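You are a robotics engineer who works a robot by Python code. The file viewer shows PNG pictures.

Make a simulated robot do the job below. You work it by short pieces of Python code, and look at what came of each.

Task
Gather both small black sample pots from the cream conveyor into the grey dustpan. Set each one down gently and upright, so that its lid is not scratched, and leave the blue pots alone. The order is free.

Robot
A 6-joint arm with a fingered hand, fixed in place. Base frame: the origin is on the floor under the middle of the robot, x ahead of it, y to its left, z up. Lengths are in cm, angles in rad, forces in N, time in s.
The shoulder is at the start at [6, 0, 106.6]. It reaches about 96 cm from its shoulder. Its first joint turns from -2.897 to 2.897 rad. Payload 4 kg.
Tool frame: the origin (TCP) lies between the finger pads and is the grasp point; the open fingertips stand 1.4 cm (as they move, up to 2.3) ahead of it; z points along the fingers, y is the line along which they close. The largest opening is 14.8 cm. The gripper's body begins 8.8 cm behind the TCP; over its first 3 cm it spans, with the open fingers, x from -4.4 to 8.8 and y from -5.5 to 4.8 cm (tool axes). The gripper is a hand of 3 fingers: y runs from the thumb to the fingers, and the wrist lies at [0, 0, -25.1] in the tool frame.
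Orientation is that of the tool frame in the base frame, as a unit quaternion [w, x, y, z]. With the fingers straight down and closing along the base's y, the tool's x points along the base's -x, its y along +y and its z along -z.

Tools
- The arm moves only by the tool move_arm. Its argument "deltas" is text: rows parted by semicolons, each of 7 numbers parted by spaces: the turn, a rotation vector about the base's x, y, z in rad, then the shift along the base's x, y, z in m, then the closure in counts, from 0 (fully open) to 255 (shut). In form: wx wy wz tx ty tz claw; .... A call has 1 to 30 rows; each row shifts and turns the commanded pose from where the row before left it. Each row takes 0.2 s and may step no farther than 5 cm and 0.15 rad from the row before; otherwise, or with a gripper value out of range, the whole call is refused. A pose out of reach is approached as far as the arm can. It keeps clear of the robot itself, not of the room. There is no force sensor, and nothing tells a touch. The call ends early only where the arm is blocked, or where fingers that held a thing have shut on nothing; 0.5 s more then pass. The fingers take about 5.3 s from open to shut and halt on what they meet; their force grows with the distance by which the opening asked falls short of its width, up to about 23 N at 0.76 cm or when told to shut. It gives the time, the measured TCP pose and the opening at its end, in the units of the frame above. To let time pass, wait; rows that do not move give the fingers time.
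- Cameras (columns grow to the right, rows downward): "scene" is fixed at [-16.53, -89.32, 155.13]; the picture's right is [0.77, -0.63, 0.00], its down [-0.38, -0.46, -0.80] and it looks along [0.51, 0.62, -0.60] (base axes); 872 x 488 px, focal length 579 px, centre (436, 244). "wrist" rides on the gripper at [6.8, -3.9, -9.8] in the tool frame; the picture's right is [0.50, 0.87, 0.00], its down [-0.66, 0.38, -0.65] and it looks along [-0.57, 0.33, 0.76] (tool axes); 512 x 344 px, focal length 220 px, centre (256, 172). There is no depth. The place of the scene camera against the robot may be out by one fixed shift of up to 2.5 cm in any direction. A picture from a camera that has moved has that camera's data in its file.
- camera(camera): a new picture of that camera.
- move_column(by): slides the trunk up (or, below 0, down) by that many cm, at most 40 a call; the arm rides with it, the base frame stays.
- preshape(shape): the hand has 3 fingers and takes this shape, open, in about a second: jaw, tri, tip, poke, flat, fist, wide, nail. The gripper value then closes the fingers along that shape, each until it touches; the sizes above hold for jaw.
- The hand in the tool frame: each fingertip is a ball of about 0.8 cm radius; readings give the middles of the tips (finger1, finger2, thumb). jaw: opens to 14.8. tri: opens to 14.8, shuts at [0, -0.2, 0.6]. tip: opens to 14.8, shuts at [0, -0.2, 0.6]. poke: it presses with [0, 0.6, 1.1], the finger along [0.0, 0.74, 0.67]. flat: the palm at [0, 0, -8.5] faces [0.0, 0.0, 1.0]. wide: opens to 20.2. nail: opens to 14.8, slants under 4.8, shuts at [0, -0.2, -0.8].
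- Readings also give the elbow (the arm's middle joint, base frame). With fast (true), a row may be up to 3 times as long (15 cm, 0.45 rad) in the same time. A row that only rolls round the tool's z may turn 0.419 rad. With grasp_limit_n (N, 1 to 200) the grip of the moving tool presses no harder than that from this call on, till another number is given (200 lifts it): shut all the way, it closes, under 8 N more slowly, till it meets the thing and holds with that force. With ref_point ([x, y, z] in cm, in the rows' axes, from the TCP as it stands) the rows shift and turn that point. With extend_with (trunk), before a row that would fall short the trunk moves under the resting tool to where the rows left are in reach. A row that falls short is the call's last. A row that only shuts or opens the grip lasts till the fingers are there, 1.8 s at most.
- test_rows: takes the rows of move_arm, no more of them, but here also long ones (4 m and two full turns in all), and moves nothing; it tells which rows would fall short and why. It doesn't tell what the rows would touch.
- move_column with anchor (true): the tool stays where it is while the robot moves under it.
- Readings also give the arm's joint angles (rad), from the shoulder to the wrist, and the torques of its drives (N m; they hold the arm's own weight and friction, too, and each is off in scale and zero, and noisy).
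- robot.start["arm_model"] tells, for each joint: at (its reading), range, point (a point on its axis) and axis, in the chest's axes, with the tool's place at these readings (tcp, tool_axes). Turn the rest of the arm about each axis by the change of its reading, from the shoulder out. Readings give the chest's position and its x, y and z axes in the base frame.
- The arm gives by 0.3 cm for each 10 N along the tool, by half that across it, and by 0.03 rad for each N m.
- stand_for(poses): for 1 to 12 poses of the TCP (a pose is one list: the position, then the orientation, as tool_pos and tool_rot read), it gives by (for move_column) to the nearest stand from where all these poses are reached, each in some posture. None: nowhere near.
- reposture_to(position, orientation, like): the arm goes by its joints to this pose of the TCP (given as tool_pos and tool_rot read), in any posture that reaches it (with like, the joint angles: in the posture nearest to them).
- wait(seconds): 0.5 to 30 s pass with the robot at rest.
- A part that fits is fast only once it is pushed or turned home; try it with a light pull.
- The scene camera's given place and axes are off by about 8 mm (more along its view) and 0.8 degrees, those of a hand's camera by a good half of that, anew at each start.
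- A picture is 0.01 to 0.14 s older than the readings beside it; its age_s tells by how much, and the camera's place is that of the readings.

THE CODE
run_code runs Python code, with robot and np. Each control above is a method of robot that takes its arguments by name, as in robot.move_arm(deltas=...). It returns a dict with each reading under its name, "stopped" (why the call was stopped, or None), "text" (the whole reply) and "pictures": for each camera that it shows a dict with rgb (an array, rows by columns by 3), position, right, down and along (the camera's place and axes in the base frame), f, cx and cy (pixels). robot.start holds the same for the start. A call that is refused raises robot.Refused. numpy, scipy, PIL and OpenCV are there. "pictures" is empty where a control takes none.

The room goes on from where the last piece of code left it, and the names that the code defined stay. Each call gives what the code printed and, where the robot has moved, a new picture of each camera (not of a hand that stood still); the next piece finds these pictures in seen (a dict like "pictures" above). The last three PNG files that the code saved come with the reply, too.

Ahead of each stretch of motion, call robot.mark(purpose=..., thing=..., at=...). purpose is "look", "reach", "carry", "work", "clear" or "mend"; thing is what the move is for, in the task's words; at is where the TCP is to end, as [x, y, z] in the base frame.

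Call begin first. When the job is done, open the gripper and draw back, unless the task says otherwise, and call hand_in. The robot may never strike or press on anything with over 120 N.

Request:
begin()

```text
The code runs in /workdir/runs/start0.
t: 0.0
tool_pos: [47.44, -8.33, 112.64]
tool_rot: [0.0, 0.001, 1.0, 0.0]
gripper_width: 14.8
shape: jaw
fingertips: [[7.09, 4.13, 0.59], [-7.06, 4.07, 0.58], [-0.04, -8.19, 0.63]]
joint angles: [0.197, 0.201, 0.0, 1.698, -0.426, 1.475, -2.194]
joint torques: [0.04, -14.88, -0.04, -6.7, -0.03, -0.08, 0.02]
elbow: [17.12, -2.08, 144.19]
trunk travel left (down, up): [-49.7, 9.3]
chest position: [0.01, -0.0, 106.41]
chest axes: [[1.0, 0.0, -0.0002], [0.0, 1.0, -0.0002], [0.0002, 0.0002, 1.0]]
at 0 s; pictures: scene, wrist
```

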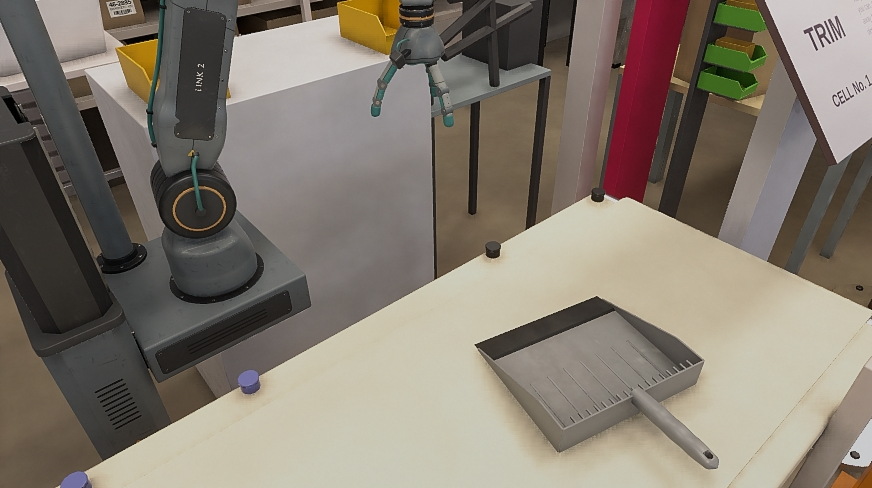

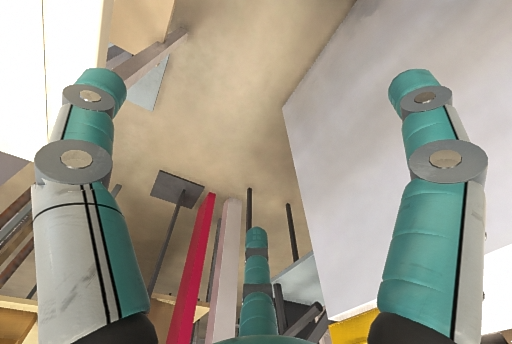

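```python
from PIL import Image
import time
s=robot.start
print({k:v for k,v in s.items() if k not in('pictures',)})
for k,p in s['pictures'].items():
    print(k,{a:b for a,b in p.items() if a!='rgb'})
p=s['pictures']['scene']
Image.fromarray(p['rgb']).resize((1744,976),Image.LANCZOS).save('s0.png')
r=robot.camera(camera='scene')
print(r['text'])
p1=r['pictures']['scene']
Image.fromarray(p1['rgb']).resize((1744,976),Image.LANCZOS).save('s1.png')
```

```text
{'stopped': None, 'text': 't: 0.0\ntool_pos: [47.44, -8.33, 112.64]\ntool_rot: [0.0, 0.001, 1.0, 0.0]\ngripper_width: 14.8\nshape: jaw\nfingertips: [[7.09, 4.13, 0.59], [-7.06, 4.07, 0.58], [-0.04, -8.19, 0.63]]\njoint angles: [0.197, 0.201, 0.0, 1.698, -0.426, 1.475, -2.194]\njoint torques: [0.04, -14.88, -0.04, -6.7, -0.03, -0.08, 0.02]\nelbow: [17.12, -2.08, 144.19]\ntrunk travel left (down, up): [-49.7, 9.3]\nchest position: [0.01, -0.0, 106.41]\nchest axes: [[1.0, 0.0, -0.0002], [0.0, 1.0, -0.0002], [0.0002, 0.0002, 1.0]]', 't': 0.0, 'tool_pos': [47.44, -8.33, 112.64], 'tool_rot': [0.0, 0.001, 1.0, 0.0], 'gripper_width': 14.8, 'shape': 'jaw', 'fingertips': [[7.09, 4.13, 0.59], [-7.06, 4.07, 0.58], [-0.04, -8.19, 0.63]], 'joint angles': [0.197, 0.201, 0.0, 1.698, -0.426, 1.475, -2.194], 'joint torques': [0.04, -14.88, -0.04, -6.7, -0.03, -0.08, 0.02], 'elbow': [17.12, -2.08, 144.19], 'trunk travel left (down, up)': [-49.7, 9.3], 'chest position': [0.01, -0.0, 106.41], 'chest axes': [[1.0, 0.0, -0.0002], [0.0, 1.0, -0.0002], [0.0002, 0.0002, 1.0]], 'arm_model': {'at': [0.19687, 0.20019, 0.0, 1.69838, -0.42586, 1.47428, -2.19336], 'range': [[-2.86234, 2.86234], [-1.46608, 2.05949], [0.0, 0.0], [0.03491, 2.56563], [-2.86234, 2.86234], [-2.86234, 2.86234], [-3.00197, 3.00197]], 'point': [[5.98, -0.02, -16.55], [5.98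, -0.03, 0.05], [8.27, -0.49, 11.58], [17.23, -2.28, 37.74], [27.69, -4.37, 38.09], [47.38, -8.29, 31.26], [47.38, -8.29, 24.26]], 'axis': [[0.0002, 0.0002, -1.0], [0.1956, 0.9807, 0.0003], [0.0, 0.0, 0.0], [0.1956, 0.9807, 0.0003], [0.9285, -0.1851, -0.3218], [0.5058, 0.7034, -0.4994], [0.0007, 0.0006, -1.0]], 'slides': [False, False, False, False, False, False, False], 'tcp': [47.4, -8.28, 6.19], 'tool_axes': [[-1.0, 0.0007, -0.0007], [0.0007, 1.0, 0.0006], [0.0007, 0.0006, -1.0]]}}
scene {'position': array([-16.53, -89.32, 155.13]), 'right': array([ 0.7728, -0.6346,  0.    ]), 'down': array([-0.3805, -0.4633, -0.8004]), 'along': array([ 0.5079,  0.6185, -0.5995]), 'f': 578.6, 'cx': 436.0, 'cy': 244.0, 'age_s': 0.109}
wrist {'position': array([ 40.61, -12.17, 122.37]), 'right': array([-0.4995,  0.8663,  0.0009]), 'down': array([0.6557, 0.3775, 0.6539]), 'along': array([ 0.5661,  0.3272, -0.7566]), 'f': 219.7, 'cx': 256.0, 'cy': 172.0, 'age_s': 0.111}
taken
at 0 s; pictures: s0.png, s1.png
```

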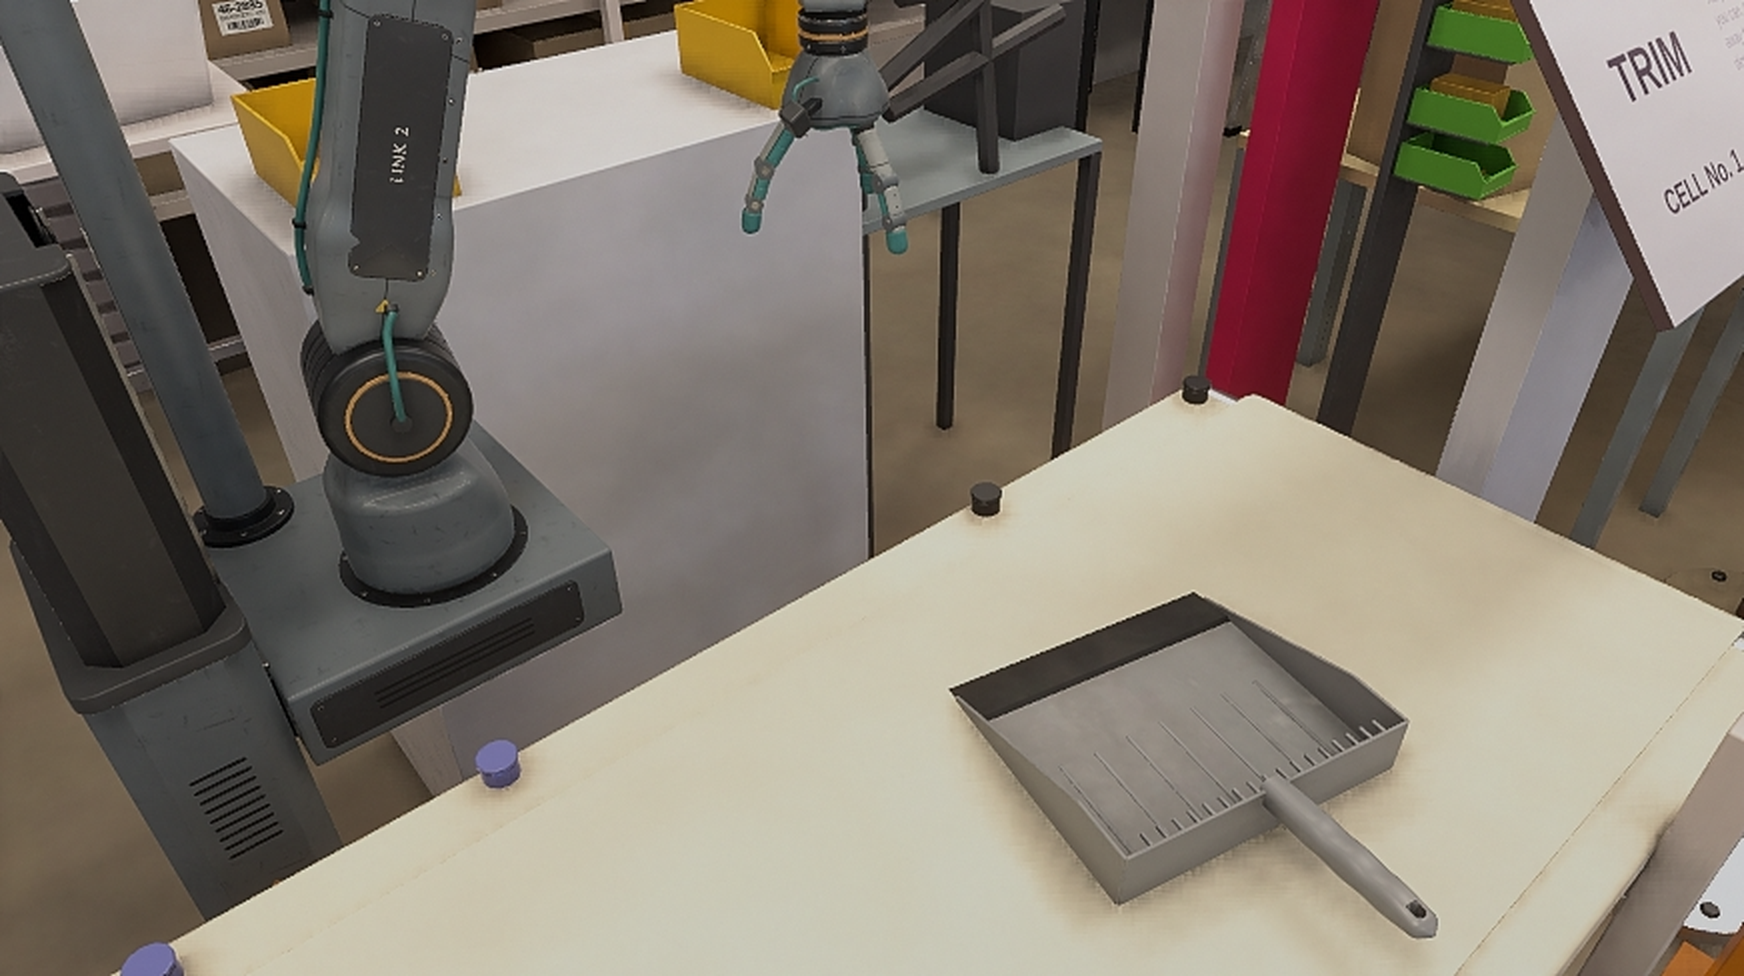

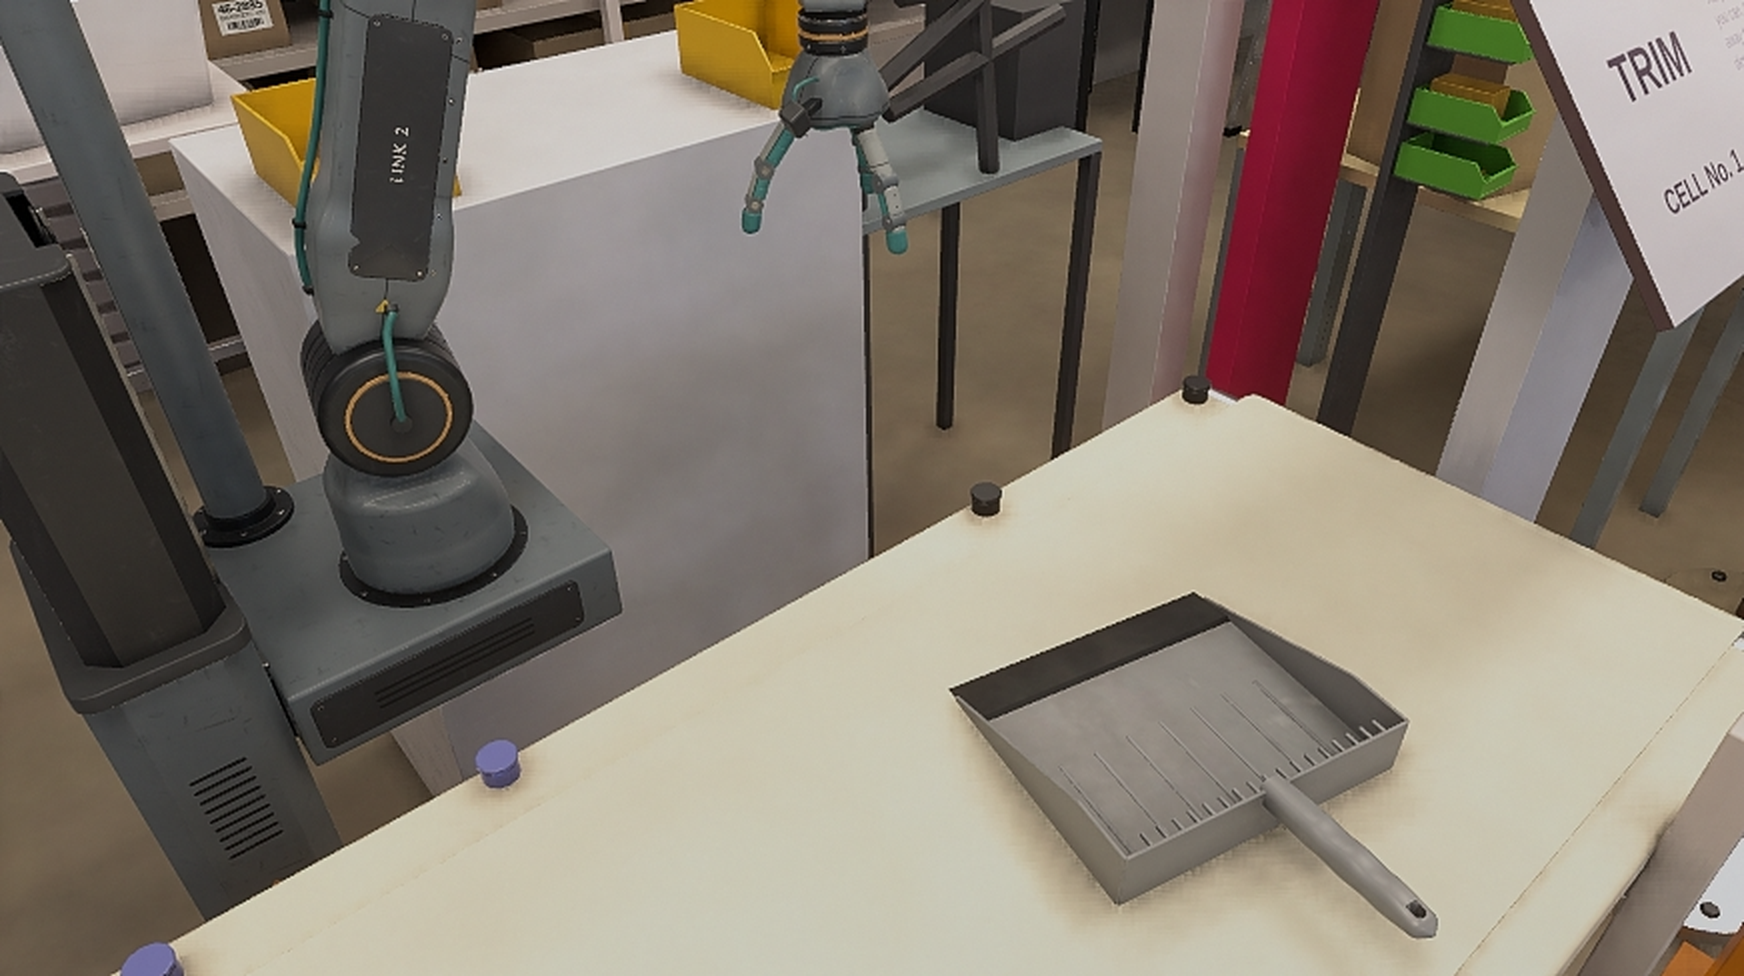

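```python
def ray(p,u,v):
    d=p['along']+p['right']*(u-p['cx'])/p['f']+p['down']*(v-p['cy'])/p['f']
    return np.array(p['position']),d/np.linalg.norm(d)
def hit(p,u,v,z):
    o,d=ray(p,u,v); return o+d*(z-o[2])/d[2]
def proj(p,X):
    d=np.array(X)-p['position']; z=d@p['along']
    return np.array([p['cx']+p['f']*(d@p['right'])/z,p['cy']+p['f']*(d@p['down'])/z])
def crop(p,u,v,w,h,k,name=None):
    im=Image.fromarray(p['rgb']).crop((u-w,v-h,u+w,v+h)).resize((2*w*k,2*h*k),Image.BICUBIC)
    if name: im.save(name)
    return im
S0=s['pictures']['scene'];W0=s['pictures']['wrist']
ims=[crop(S0,598,196,30,24,10),crop(S0,493,250,30,24,10),crop(S0,249,382,30,24,10)]
c=Image.new('RGB',(1800,480))
for i,m in enumerate(ims): c.paste(m,(600*i,0))
c.save('a.png')
crop(S0,600,380,140,100,5,'b.png')
Image.fromarray(W0['rgb']).resize((1536,1032),Image.BICUBIC).save('c.png')
for z in (70,75,80,85,90):
    print(z,[np.round(hit(S0,u,v,z),1) for u,v in [(598,199),(493,254),(249,388),(590,370),(86,471),(590,196)]])
print([proj(S0,x) for x in ([47.44-7.09,-8.33+4.13,112.05],[47.44+7.06,-8.33+4.07,112.05],[47.48,-8.33-8.19,112.0])])
for z in (70,75,80,85,90):
    print(z,[np.round(hit(W0,u,v,z),1) for u,v in [(104,0),(98,66),(42,0),(47,130)]])
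```

```text
70 [array([102.9, -13.8,  70. ]), array([ 63.6, -13.3,  70. ]), array([  0.9, -13.8,  70. ]), array([ 52.9, -51. ,  70. ]), array([-26.7, -12.8,  70. ]), array([102.5, -11.4,  70. ])]
75 [array([ 95.9, -18.2,  75. ]), array([ 58.9, -17.7,  75. ]), array([ -0.1, -18.3,  75. ]), array([ 48.8, -53.2,  75. ]), array([-26.1, -17.3,  75. ]), array([ 95.5, -16. ,  75. ])]
80 [array([ 88.9, -22.6,  80. ]), array([ 54.2, -22.2,  80. ]), array([ -1.2, -22.7,  80. ]), array([ 44.7, -55.5,  80. ]), array([-25.5, -21.8,  80. ]), array([ 88.5, -20.5,  80. ])]
85 [array([ 81.9, -27.1,  85. ]), array([ 49.5, -26.7,  85. ]), array([ -2.2, -27.1,  85. ]), array([ 40.6, -57.7,  85. ]), array([-24.9, -26.3,  85. ]), array([ 81.5, -25.1,  85. ])]
90 [array([ 74.9, -31.5,  90. ]), array([ 44.8, -31.1,  90. ]), array([ -3.2, -31.6,  90. ]), array([ 36.6, -60. ,  90. ]), array([-24.3, -30.8,  90. ]), array([ 74.5, -29.7,  90. ])]
[array([381.78292326, 100.65919714]), array([440.61268351,  82.54495611]), array([454.28823864, 112.14086533])]
70 [array([ 57. , -35.6,  70. ]), array([ 70.3, -35.5,  70. ]), array([ 62.9, -45.7,  70. ]), array([ 95. , -45.9,  70. ])]
75 [array([ 55.5, -33.4,  75. ]), array([ 67.5, -33.3,  75. ]), array([ 60.7, -42.5,  75. ]), array([ 89.8, -42.7,  75. ])]
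80 [array([ 53.9, -31.1,  80. ]), array([ 64.7, -31. ,  80. ]), array([ 58.6, -39.3,  80. ]), array([ 84.6, -39.5,  80. ])]
85 [array([ 52.3, -28.9,  85. ]), array([ 61.8, -28.8,  85. ]), array([ 56.5, -36.1,  85. ]), array([ 79.4, -36.3,  85. ])]
90 [array([ 50.8, -26.6,  90. ]), array([ 59. , -26.6,  90. ]), array([ 54.4, -32.9,  90. ]), array([ 74.2, -33. ,  90. ])]
at 0 s; pictures: a.png, b.png, c.png
```

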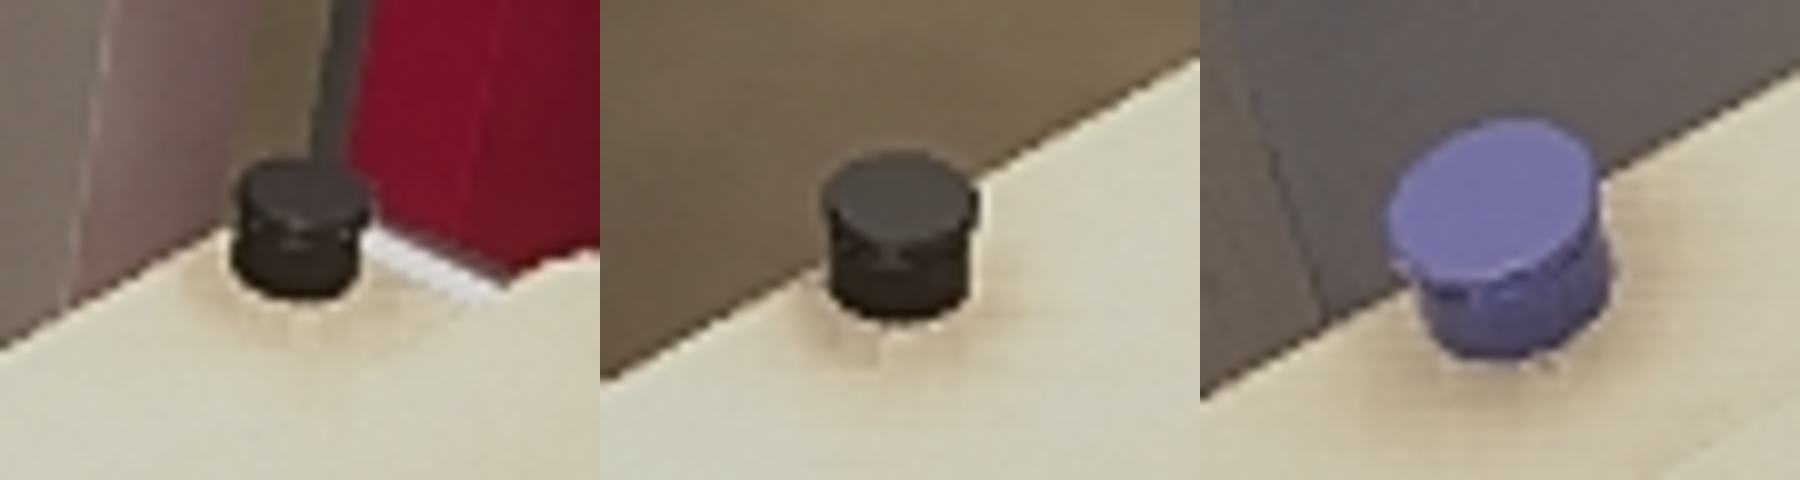

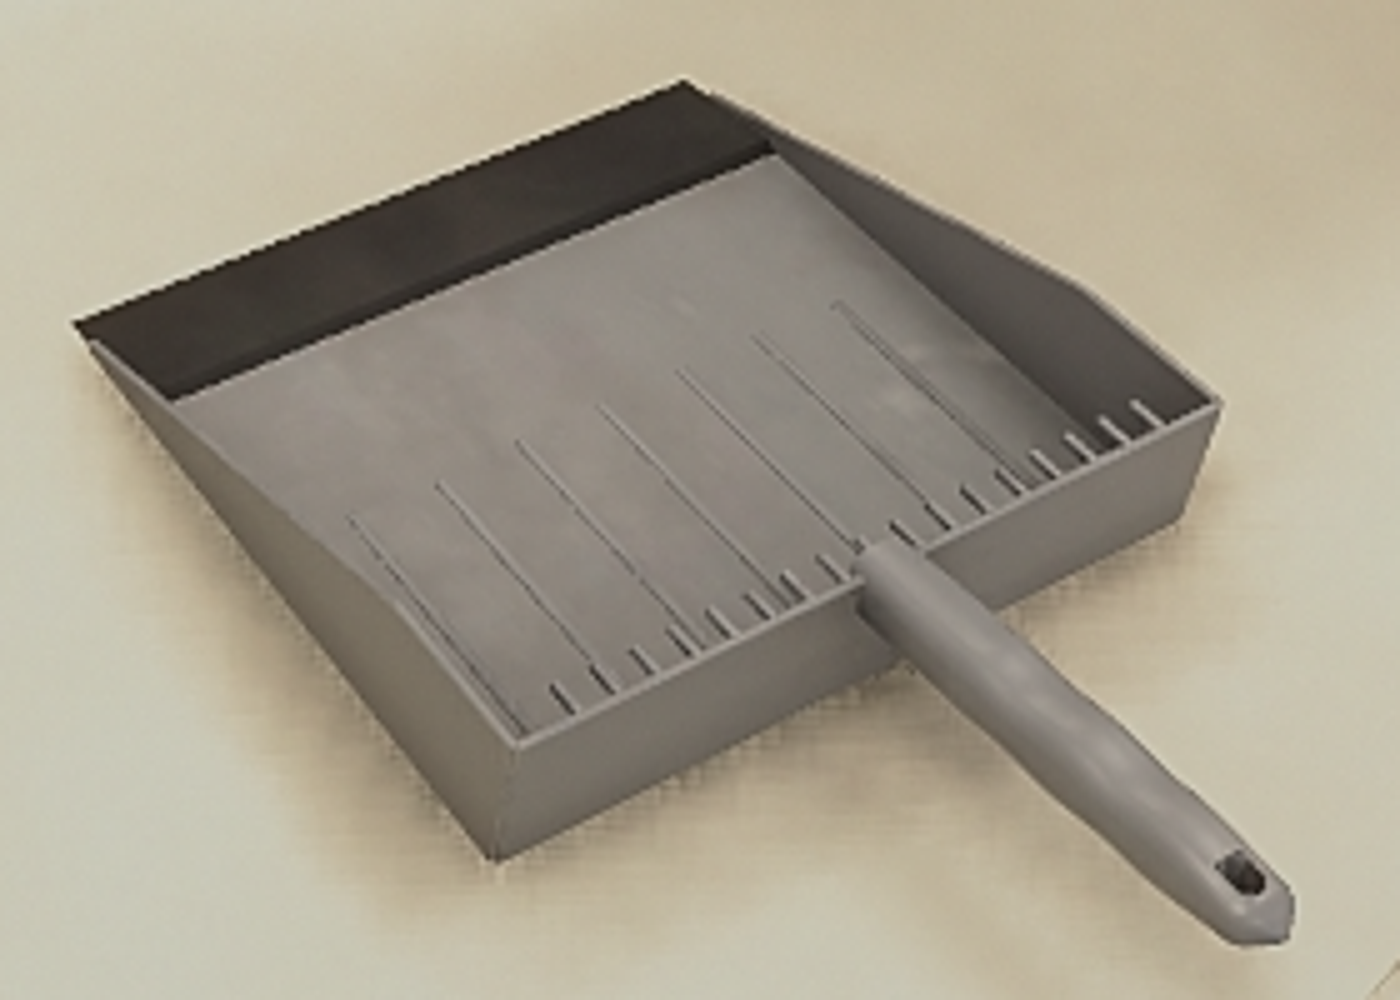

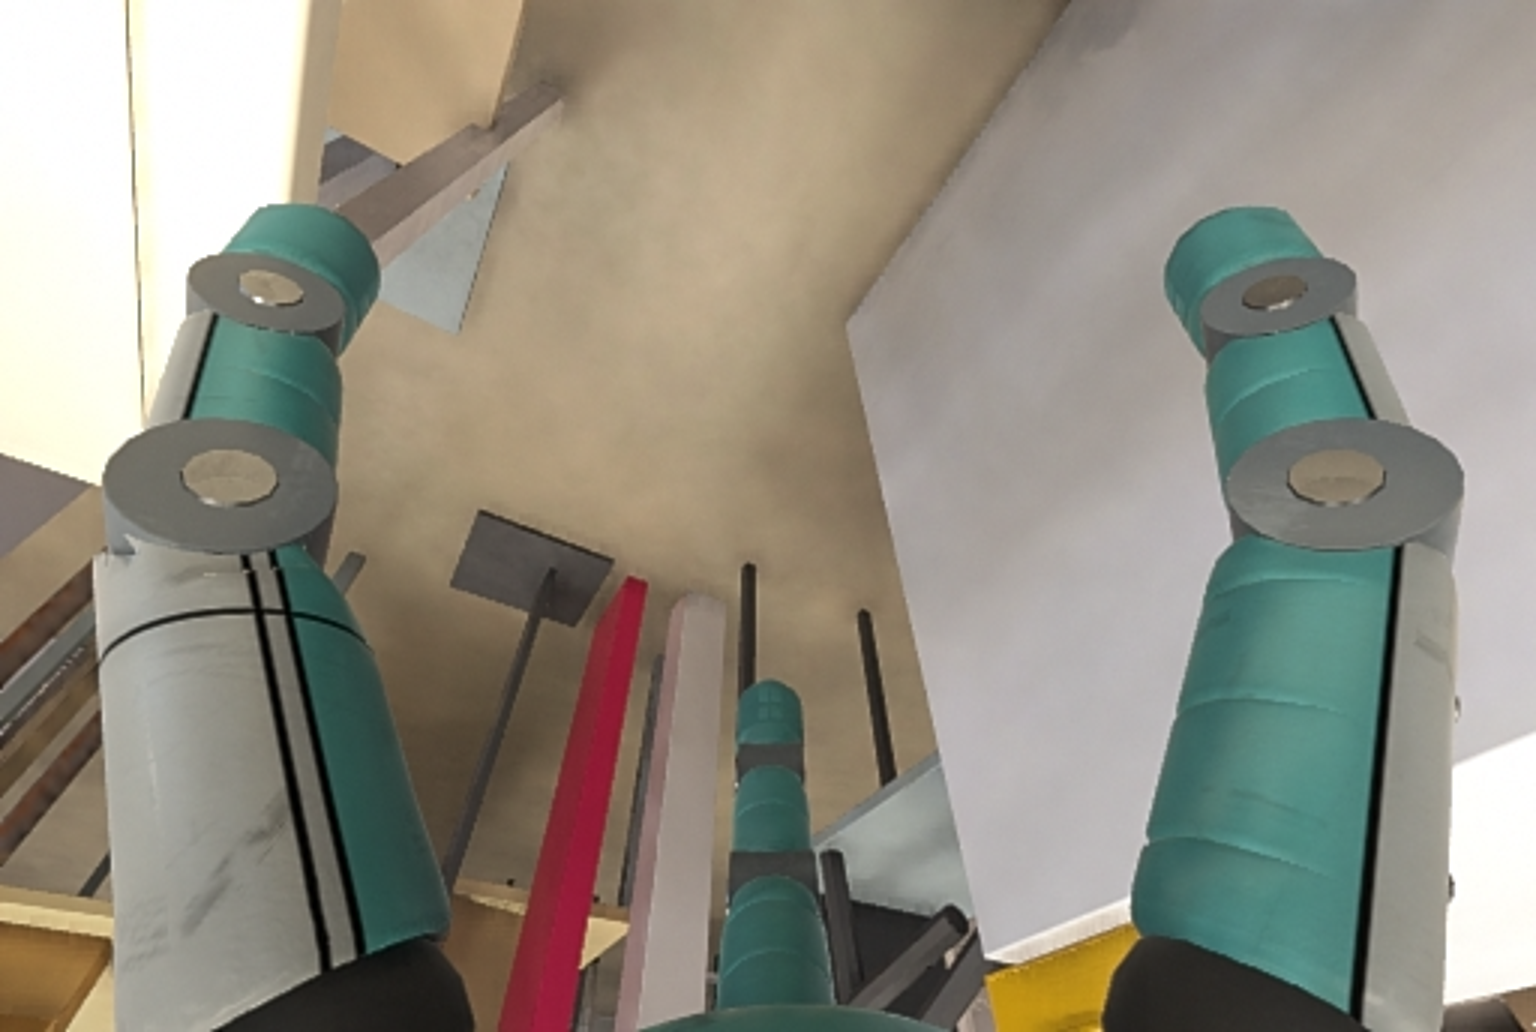

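```python
from scipy.spatial.transform import Rotation as Rot, Slerp
from PIL import ImageDraw
def q2R(q): return Rot.from_quat([q[1],q[2],q[3],q[0]])
def R2q(R):
    q=R.as_quat(); return [float(q[3]),float(q[0]),float(q[1]),float(q[2])]
def tips(r): return np.array(r['tool_pos'])+q2R(r['tool_rot']).apply(np.array(r['fingertips']))
crop(S0,412,85,60,50,10,'a.png')
Rdown=q2R([0,0,1,0])
def ori(az_deg,tilt_deg):
    # finger2 (and the camera's view) towards azimuth az; fingers lean outward along az
    a=np.radians(az_deg)
    Rz=Rot.from_rotvec([0,0,a-np.radians(30)])
    ax=np.array([np.sin(a),-np.cos(a),0])
    return Rot.from_rotvec(ax*np.radians(tilt_deg))*Rz*Rdown
print(ori(-22,20).as_matrix().round(3))
for t in (10,15,18,20,22,25,30):
    print(t,robot.stand_for(poses=[[79,-29,89]+R2q(ori(-22,t))])['text'])
Sx=dict(S0); Sx['position']=S0['position']+1.1*S0['right']-1.8*S0['down']
for z in (85,86,87,88,89,90):
    print(z,[np.round(hit(Sx,u,v,z),1)[:2] for u,v in [(597.6,198.5),(493,254),(590,370),(86,471),(590,195),(627,198),(860,306)]],[np.round(hit(W0,u,v,z),1)[:2] for u,v in [(105,0),(99,66),(0,151),(33,162)]])
```

```text
[[-0.567  0.76   0.317]
 [ 0.768  0.627 -0.128]
 [-0.296  0.171 -0.94 ]]
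10 by: None
15 by: None
18 by: None
20 by: None
22 by: None
25 by: None
30 by: 0.0
85 [array([ 85.5, -25.5]), array([ 52.4, -25.2]), array([ 43.3, -56.9]), array([-23.5, -24.9]), array([ 85.4, -23.4]), array([ 91. , -29.6]), array([ 92.9, -78.3])] [array([ 52.3, -28.8]), array([ 61.7, -28.7]), array([ 90.1, -44.9]), array([ 90.1, -39.2])]
86 [array([ 84.1, -26.4]), array([ 51.4, -26.1]), array([ 42.5, -57.4]), array([-23.4, -25.8]), array([ 84. , -24.3]), array([ 89.5, -30.5]), array([ 91.4, -78.5])] [array([ 52. , -28.3]), array([ 61.2, -28.2]), array([ 88.7, -44. ]), array([ 88.8, -38.5])]
87 [array([ 82.7, -27.2]), array([ 50.5, -27. ]), array([ 41.7, -57.8]), array([-23.3, -26.7]), array([ 82.6, -25.2]), array([ 88. , -31.3]), array([ 89.9, -78.6])] [array([ 51.6, -27.9]), array([ 60.6, -27.8]), array([ 87.4, -43.1]), array([ 87.5, -37.7])]
88 [array([ 81.3, -28.1]), array([ 49.6, -27.9]), array([ 40.9, -58.3]), array([-23.2, -27.6]), array([ 81.2, -26.1]), array([ 86.5, -32.1]), array([ 88.4, -78.8])] [array([ 51.3, -27.4]), array([ 60. , -27.4]), array([ 86.1, -42.3]), array([ 86.2, -37. ])]
89 [array([ 79.9, -29. ]), array([ 48.6, -28.8]), array([ 40.1, -58.7]), array([-23. , -28.5]), array([ 79.8, -27.1]), array([ 85., -33.]), array([ 86.9, -78.9])] [array([ 51., -27.]), array([ 59.5, -26.9]), array([ 84.8, -41.4]), array([ 84.8, -36.3])]
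90 [array([ 78.5, -29.9]), array([ 47.7, -29.7]), array([ 39.3, -59.2]), array([-22.9, -29.4]), array([ 78.4, -28. ]), array([ 83.6, -33.8]), array([ 85.4, -79.1])] [array([ 50.7, -26.5]), array([ 58.9, -26.5]), array([ 83.5, -40.5]), array([ 83.5, -35.6])]
at 0 s; pictures: scene, wrist, a.png
```

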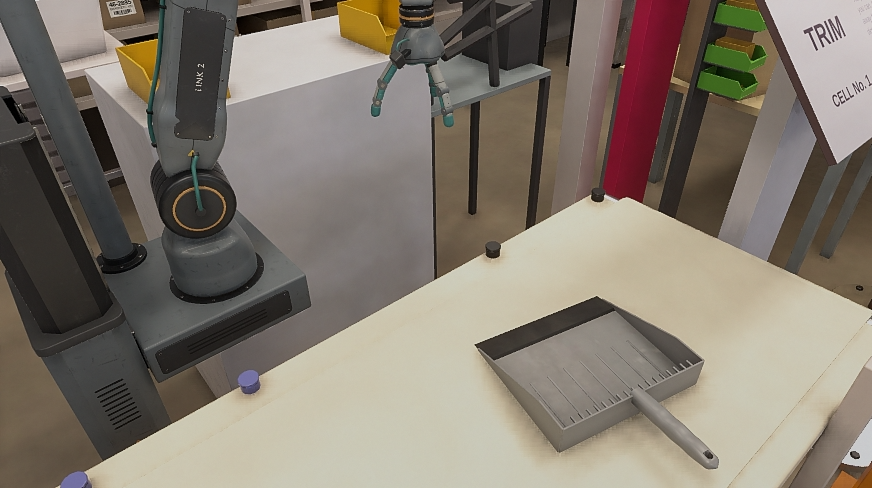

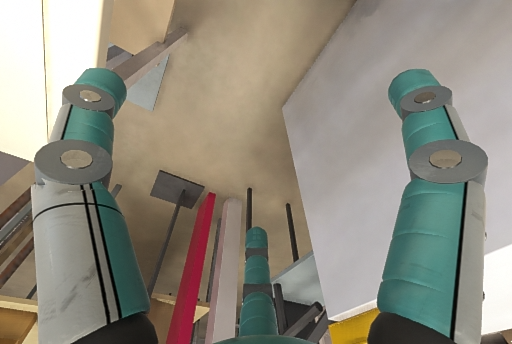

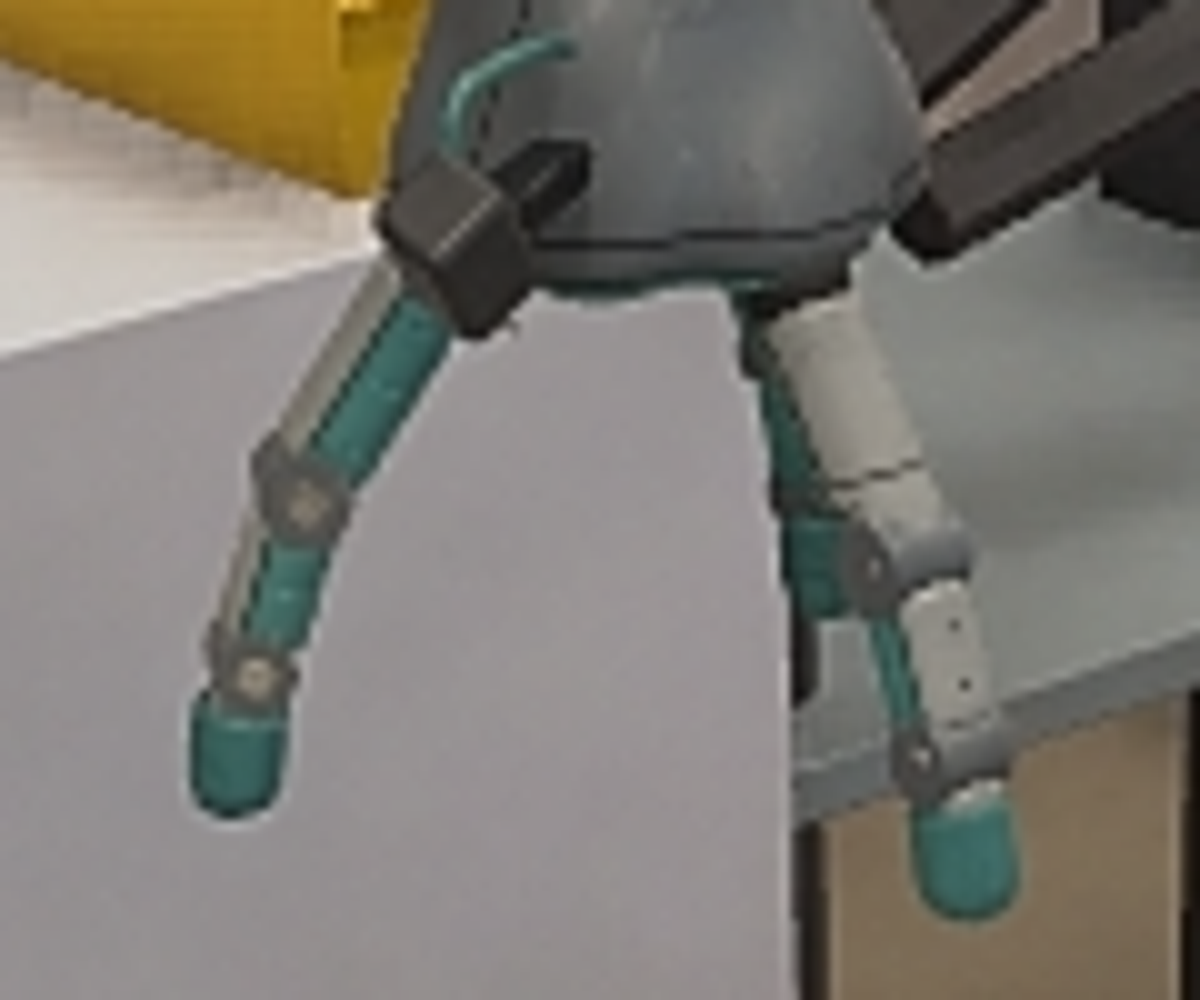

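```python
from scipy.interpolate import CubicSpline, PchipInterpolator
cmd={'p':np.array(s['tool_pos'],float),'R':q2R(s['tool_rot']),'c':0}
log=[]
def ease(u): return 0.5-0.5*np.cos(np.pi*u)
def bez(P,u):
    P=[np.array(x,float) for x in P]
    while len(P)>1: P=[a*(1-u)+b*u for a,b in zip(P[:-1],P[1:])]
    return P[0]
def plan(ctrl,R=None,c=None,n=10,rspan=(0,1),cspan=(0,1),start=None):
    st=start or cmd
    R=st['R'] if R is None else R; c=st['c'] if c is None else c
    P=[st['p']]+[np.array(x,float) for x in ctrl]
    us=np.linspace(0,1,400); pts=np.array([bez(P,u) for u in us])
    L=np.r_[0,np.cumsum(np.linalg.norm(np.diff(pts,axis=0),axis=1))]
    dR=(R*st['R'].inv()).as_rotvec()
    out=[]
    for i in range(1,n+1):
        t=i/n
        u=np.interp(ease(t)*L[-1],L,us) if L[-1]>1e-6 else t
        a=ease(np.clip((t-rspan[0])/(rspan[1]-rspan[0]),0,1))
        b=np.clip((t-cspan[0])/(cspan[1]-cspan[0]),0,1)
        out.append({'p':bez(P,u),'R':Rot.from_rotvec(dR*a)*st['R'],'c':int(round(st['c']+(c-st['c'])*b))})
    return out
def rows(way):
    prev=cmd; o=[]
    for w in way:
        rv=(w['R']*prev['R'].inv()).as_rotvec(); d=(w['p']-prev['p'])/100
        o.append(' '.join('%.5f'%x for x in (*rv,*d))+' %d'%w['c']); prev=w
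    return '; '.join(o)
def go(way,**kw):
    r=robot.move_arm(deltas=rows(way),**kw)
    cmd.update(way[-1])
    print(r['text']); print('stopped',r['stopped'],'cmd',cmd['p'].round(2),'rot err deg',np.degrees((q2R(r['tool_rot'])*cmd['R'].inv()).as_rotvec()).round(2))
    log.append(r); return r
def claw(w): return int(round(255*(1-w/14.8)))
def snap(r):
    d={'r':r,'scene':robot.camera(camera='scene')['pictures']['scene'],'wrist':robot.camera(camera='wrist')['pictures']['wrist']}
    shots.append(d); return d
shots=[{'r':s,'scene':S0,'wrist':W0}]
way=plan([[48.6,-27,109],[49,-28.4,98.5]],R=ori(-22,0),c=claw(6.8),n=15)
print(robot.test_rows(deltas=rows(way))['text'])
robot.mark(purpose='reach',thing='near black sample pot',at=[49,-28.4,90.2])
r=go(way); d=snap(r)
Image.fromarray(d['wrist']['rgb']).resize((1536,1032),Image.BICUBIC).save('c.png')
```

```text
every row is in reach
fingertips at the last pose, as now bent (base frame): [[47.8, -20.2, 98.0], [56.6, -31.4, 98.0], [42.5, -33.4, 98.0]]
t: 4.4
tool_pos: [48.94, -28.36, 98.55]
tool_rot: [0.0, 0.439, 0.899, 0.002]
gripper_width: 6.66
shape: jaw
fingertips: [[3.57, 2.1, 0.61], [-3.63, 2.16, 0.63], [-0.01, -4.21, 0.61]]
joint angles: [0.585, 0.543, 0.0, 1.625, -0.305, 1.14, -1.559]
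joint torques: [-0.05, -21.65, -0.21, -6.02, 0.0, 0.01, 0.01]
elbow: [25.76, -12.93, 137.91]
joints allow a turn about the tool's z of: [4.538, -1.396]
trunk travel left (down, up): [-49.7, 9.3]
chest position: [0.03, -0.05, 106.41]
chest axes: [[1.0, 0.0, -0.0003], [0.0, 1.0, 0.0002], [0.0003, -0.0002, 1.0]]
stopped None cmd [ 49.  -28.4  98.5] rot err deg [ 0.21 -0.1  -0.05]
at 4 s; pictures: scene, wrist, c.png
```

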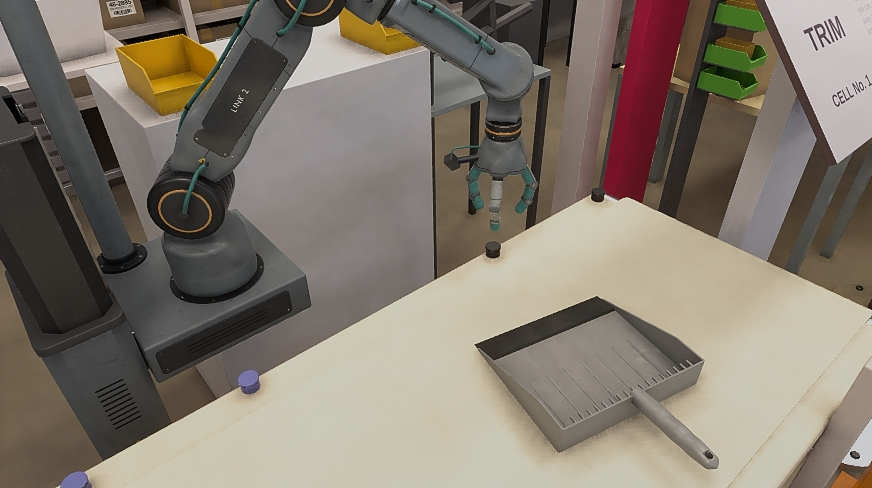

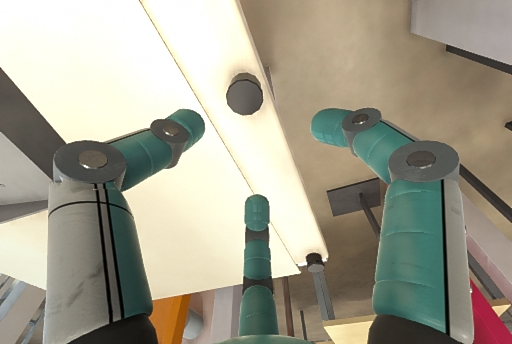

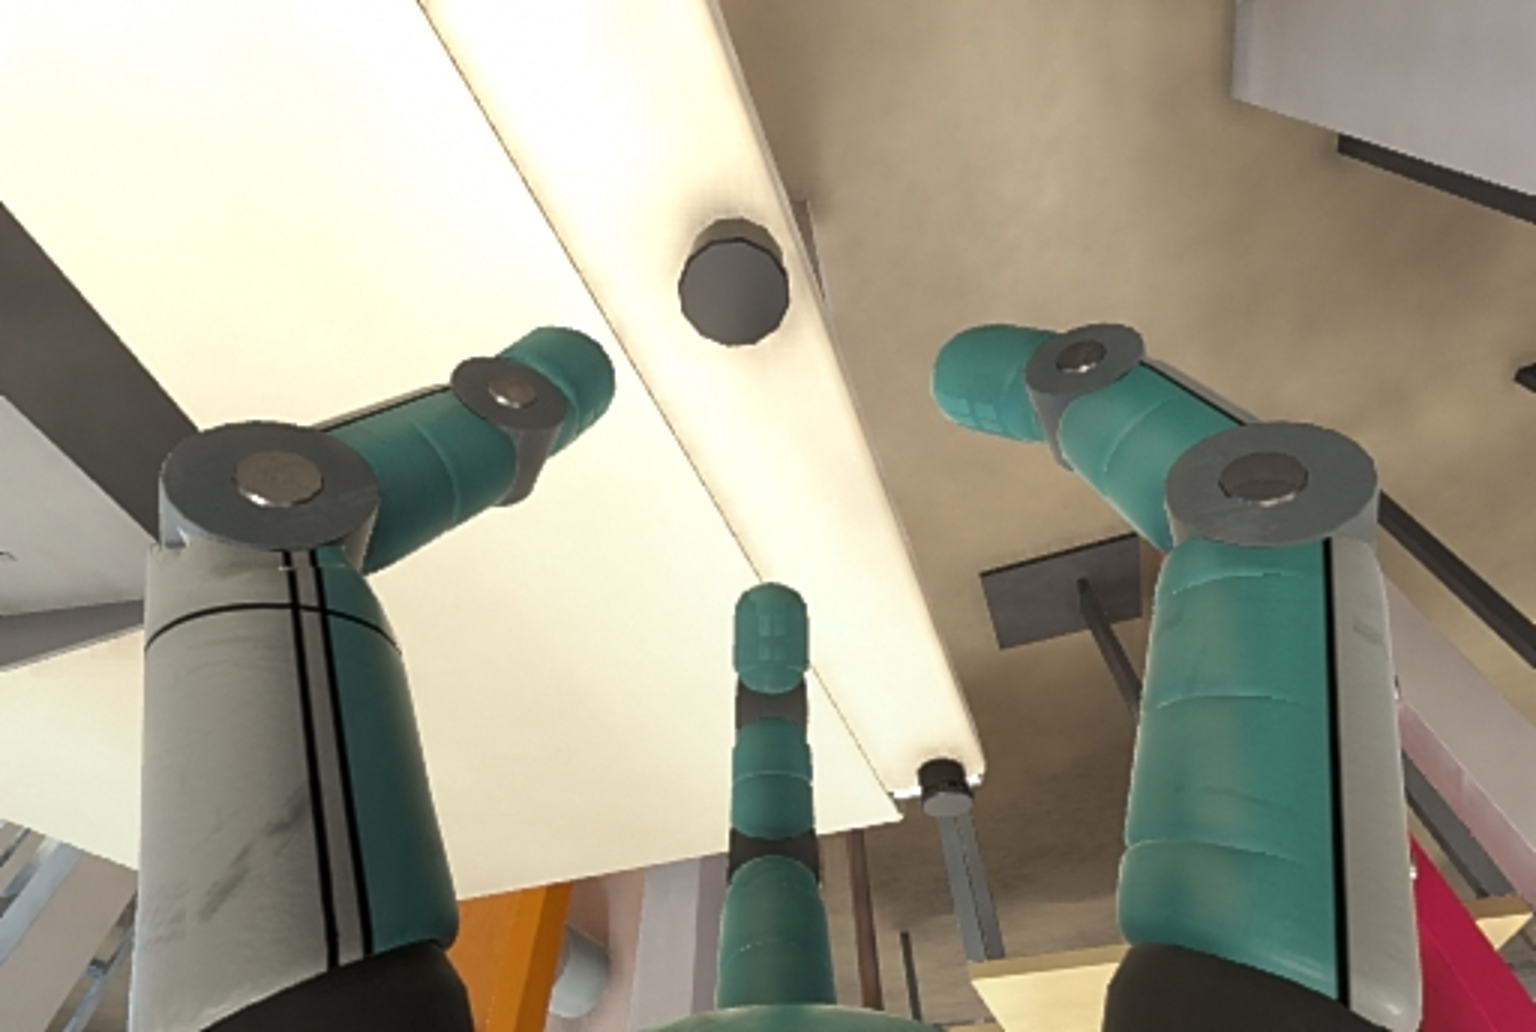

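```python
S1=shots[1]['scene'];W1=shots[1]['wrist']
def gridcrop(p,u,v,w,h,k,step=5,pts=()):
    im=crop(p,u,v,w,h,k); dr=ImageDraw.Draw(im)
    for x in range(u-w,u+w):
        if x%step==0:
            dr.line([((x-u+w)*k,0),((x-u+w)*k,8)],fill=(255,0,0)); 
            if x%(2*step)==0: dr.text(((x-u+w)*k+2,8),str(x),fill=(255,0,0))
    for y in range(v-h,v+h):
        if y%step==0:
            dr.line([(0,(y-v+h)*k),(8,(y-v+h)*k)],fill=(255,0,0))
            if y%(2*step)==0: dr.text((10,(y-v+h)*k-4),str(y),fill=(255,0,0))
    for q in pts:
        x=(q[0]-u+w)*k;y=(q[1]-v+h)*k
        dr.ellipse([x-1.5,y-1.5,x+1.5,y+1.5],fill=(255,0,0))
    return im
def side(ims,name):
    c=Image.new('RGB',(sum(m.width for m in ims),max(m.height for m in ims))); x=0
    for m in ims: c.paste(m,(x,0)); x+=m.width
    c.save(name)
side([gridcrop(S1,498,222,40,40,12)],'a.png')
side([gridcrop(W1,245,94,30,30,14),gridcrop(W1,312,262,30,30,14)],'b.png')
gridcrop(W1,256,160,110,70,7,step=10,pts=[proj(W1,x) for x in tips(shots[1]['r'])]).save('c.png')
print([proj(S1,x) for x in tips(shots[1]['r'])])
print([proj(W1,x) for x in tips(shots[1]['r'])])
```

```text
[array([483.83068335, 195.07990025]), array([522.67487196, 199.62769505]), array([498.39978951, 216.16838916])]
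[array([320.46928764, 127.74693377]), array([254.5348922 , 204.85193439]), array([184.4393141 , 126.87183909])]
at 4 s; pictures: a.png, b.png, c.png
```

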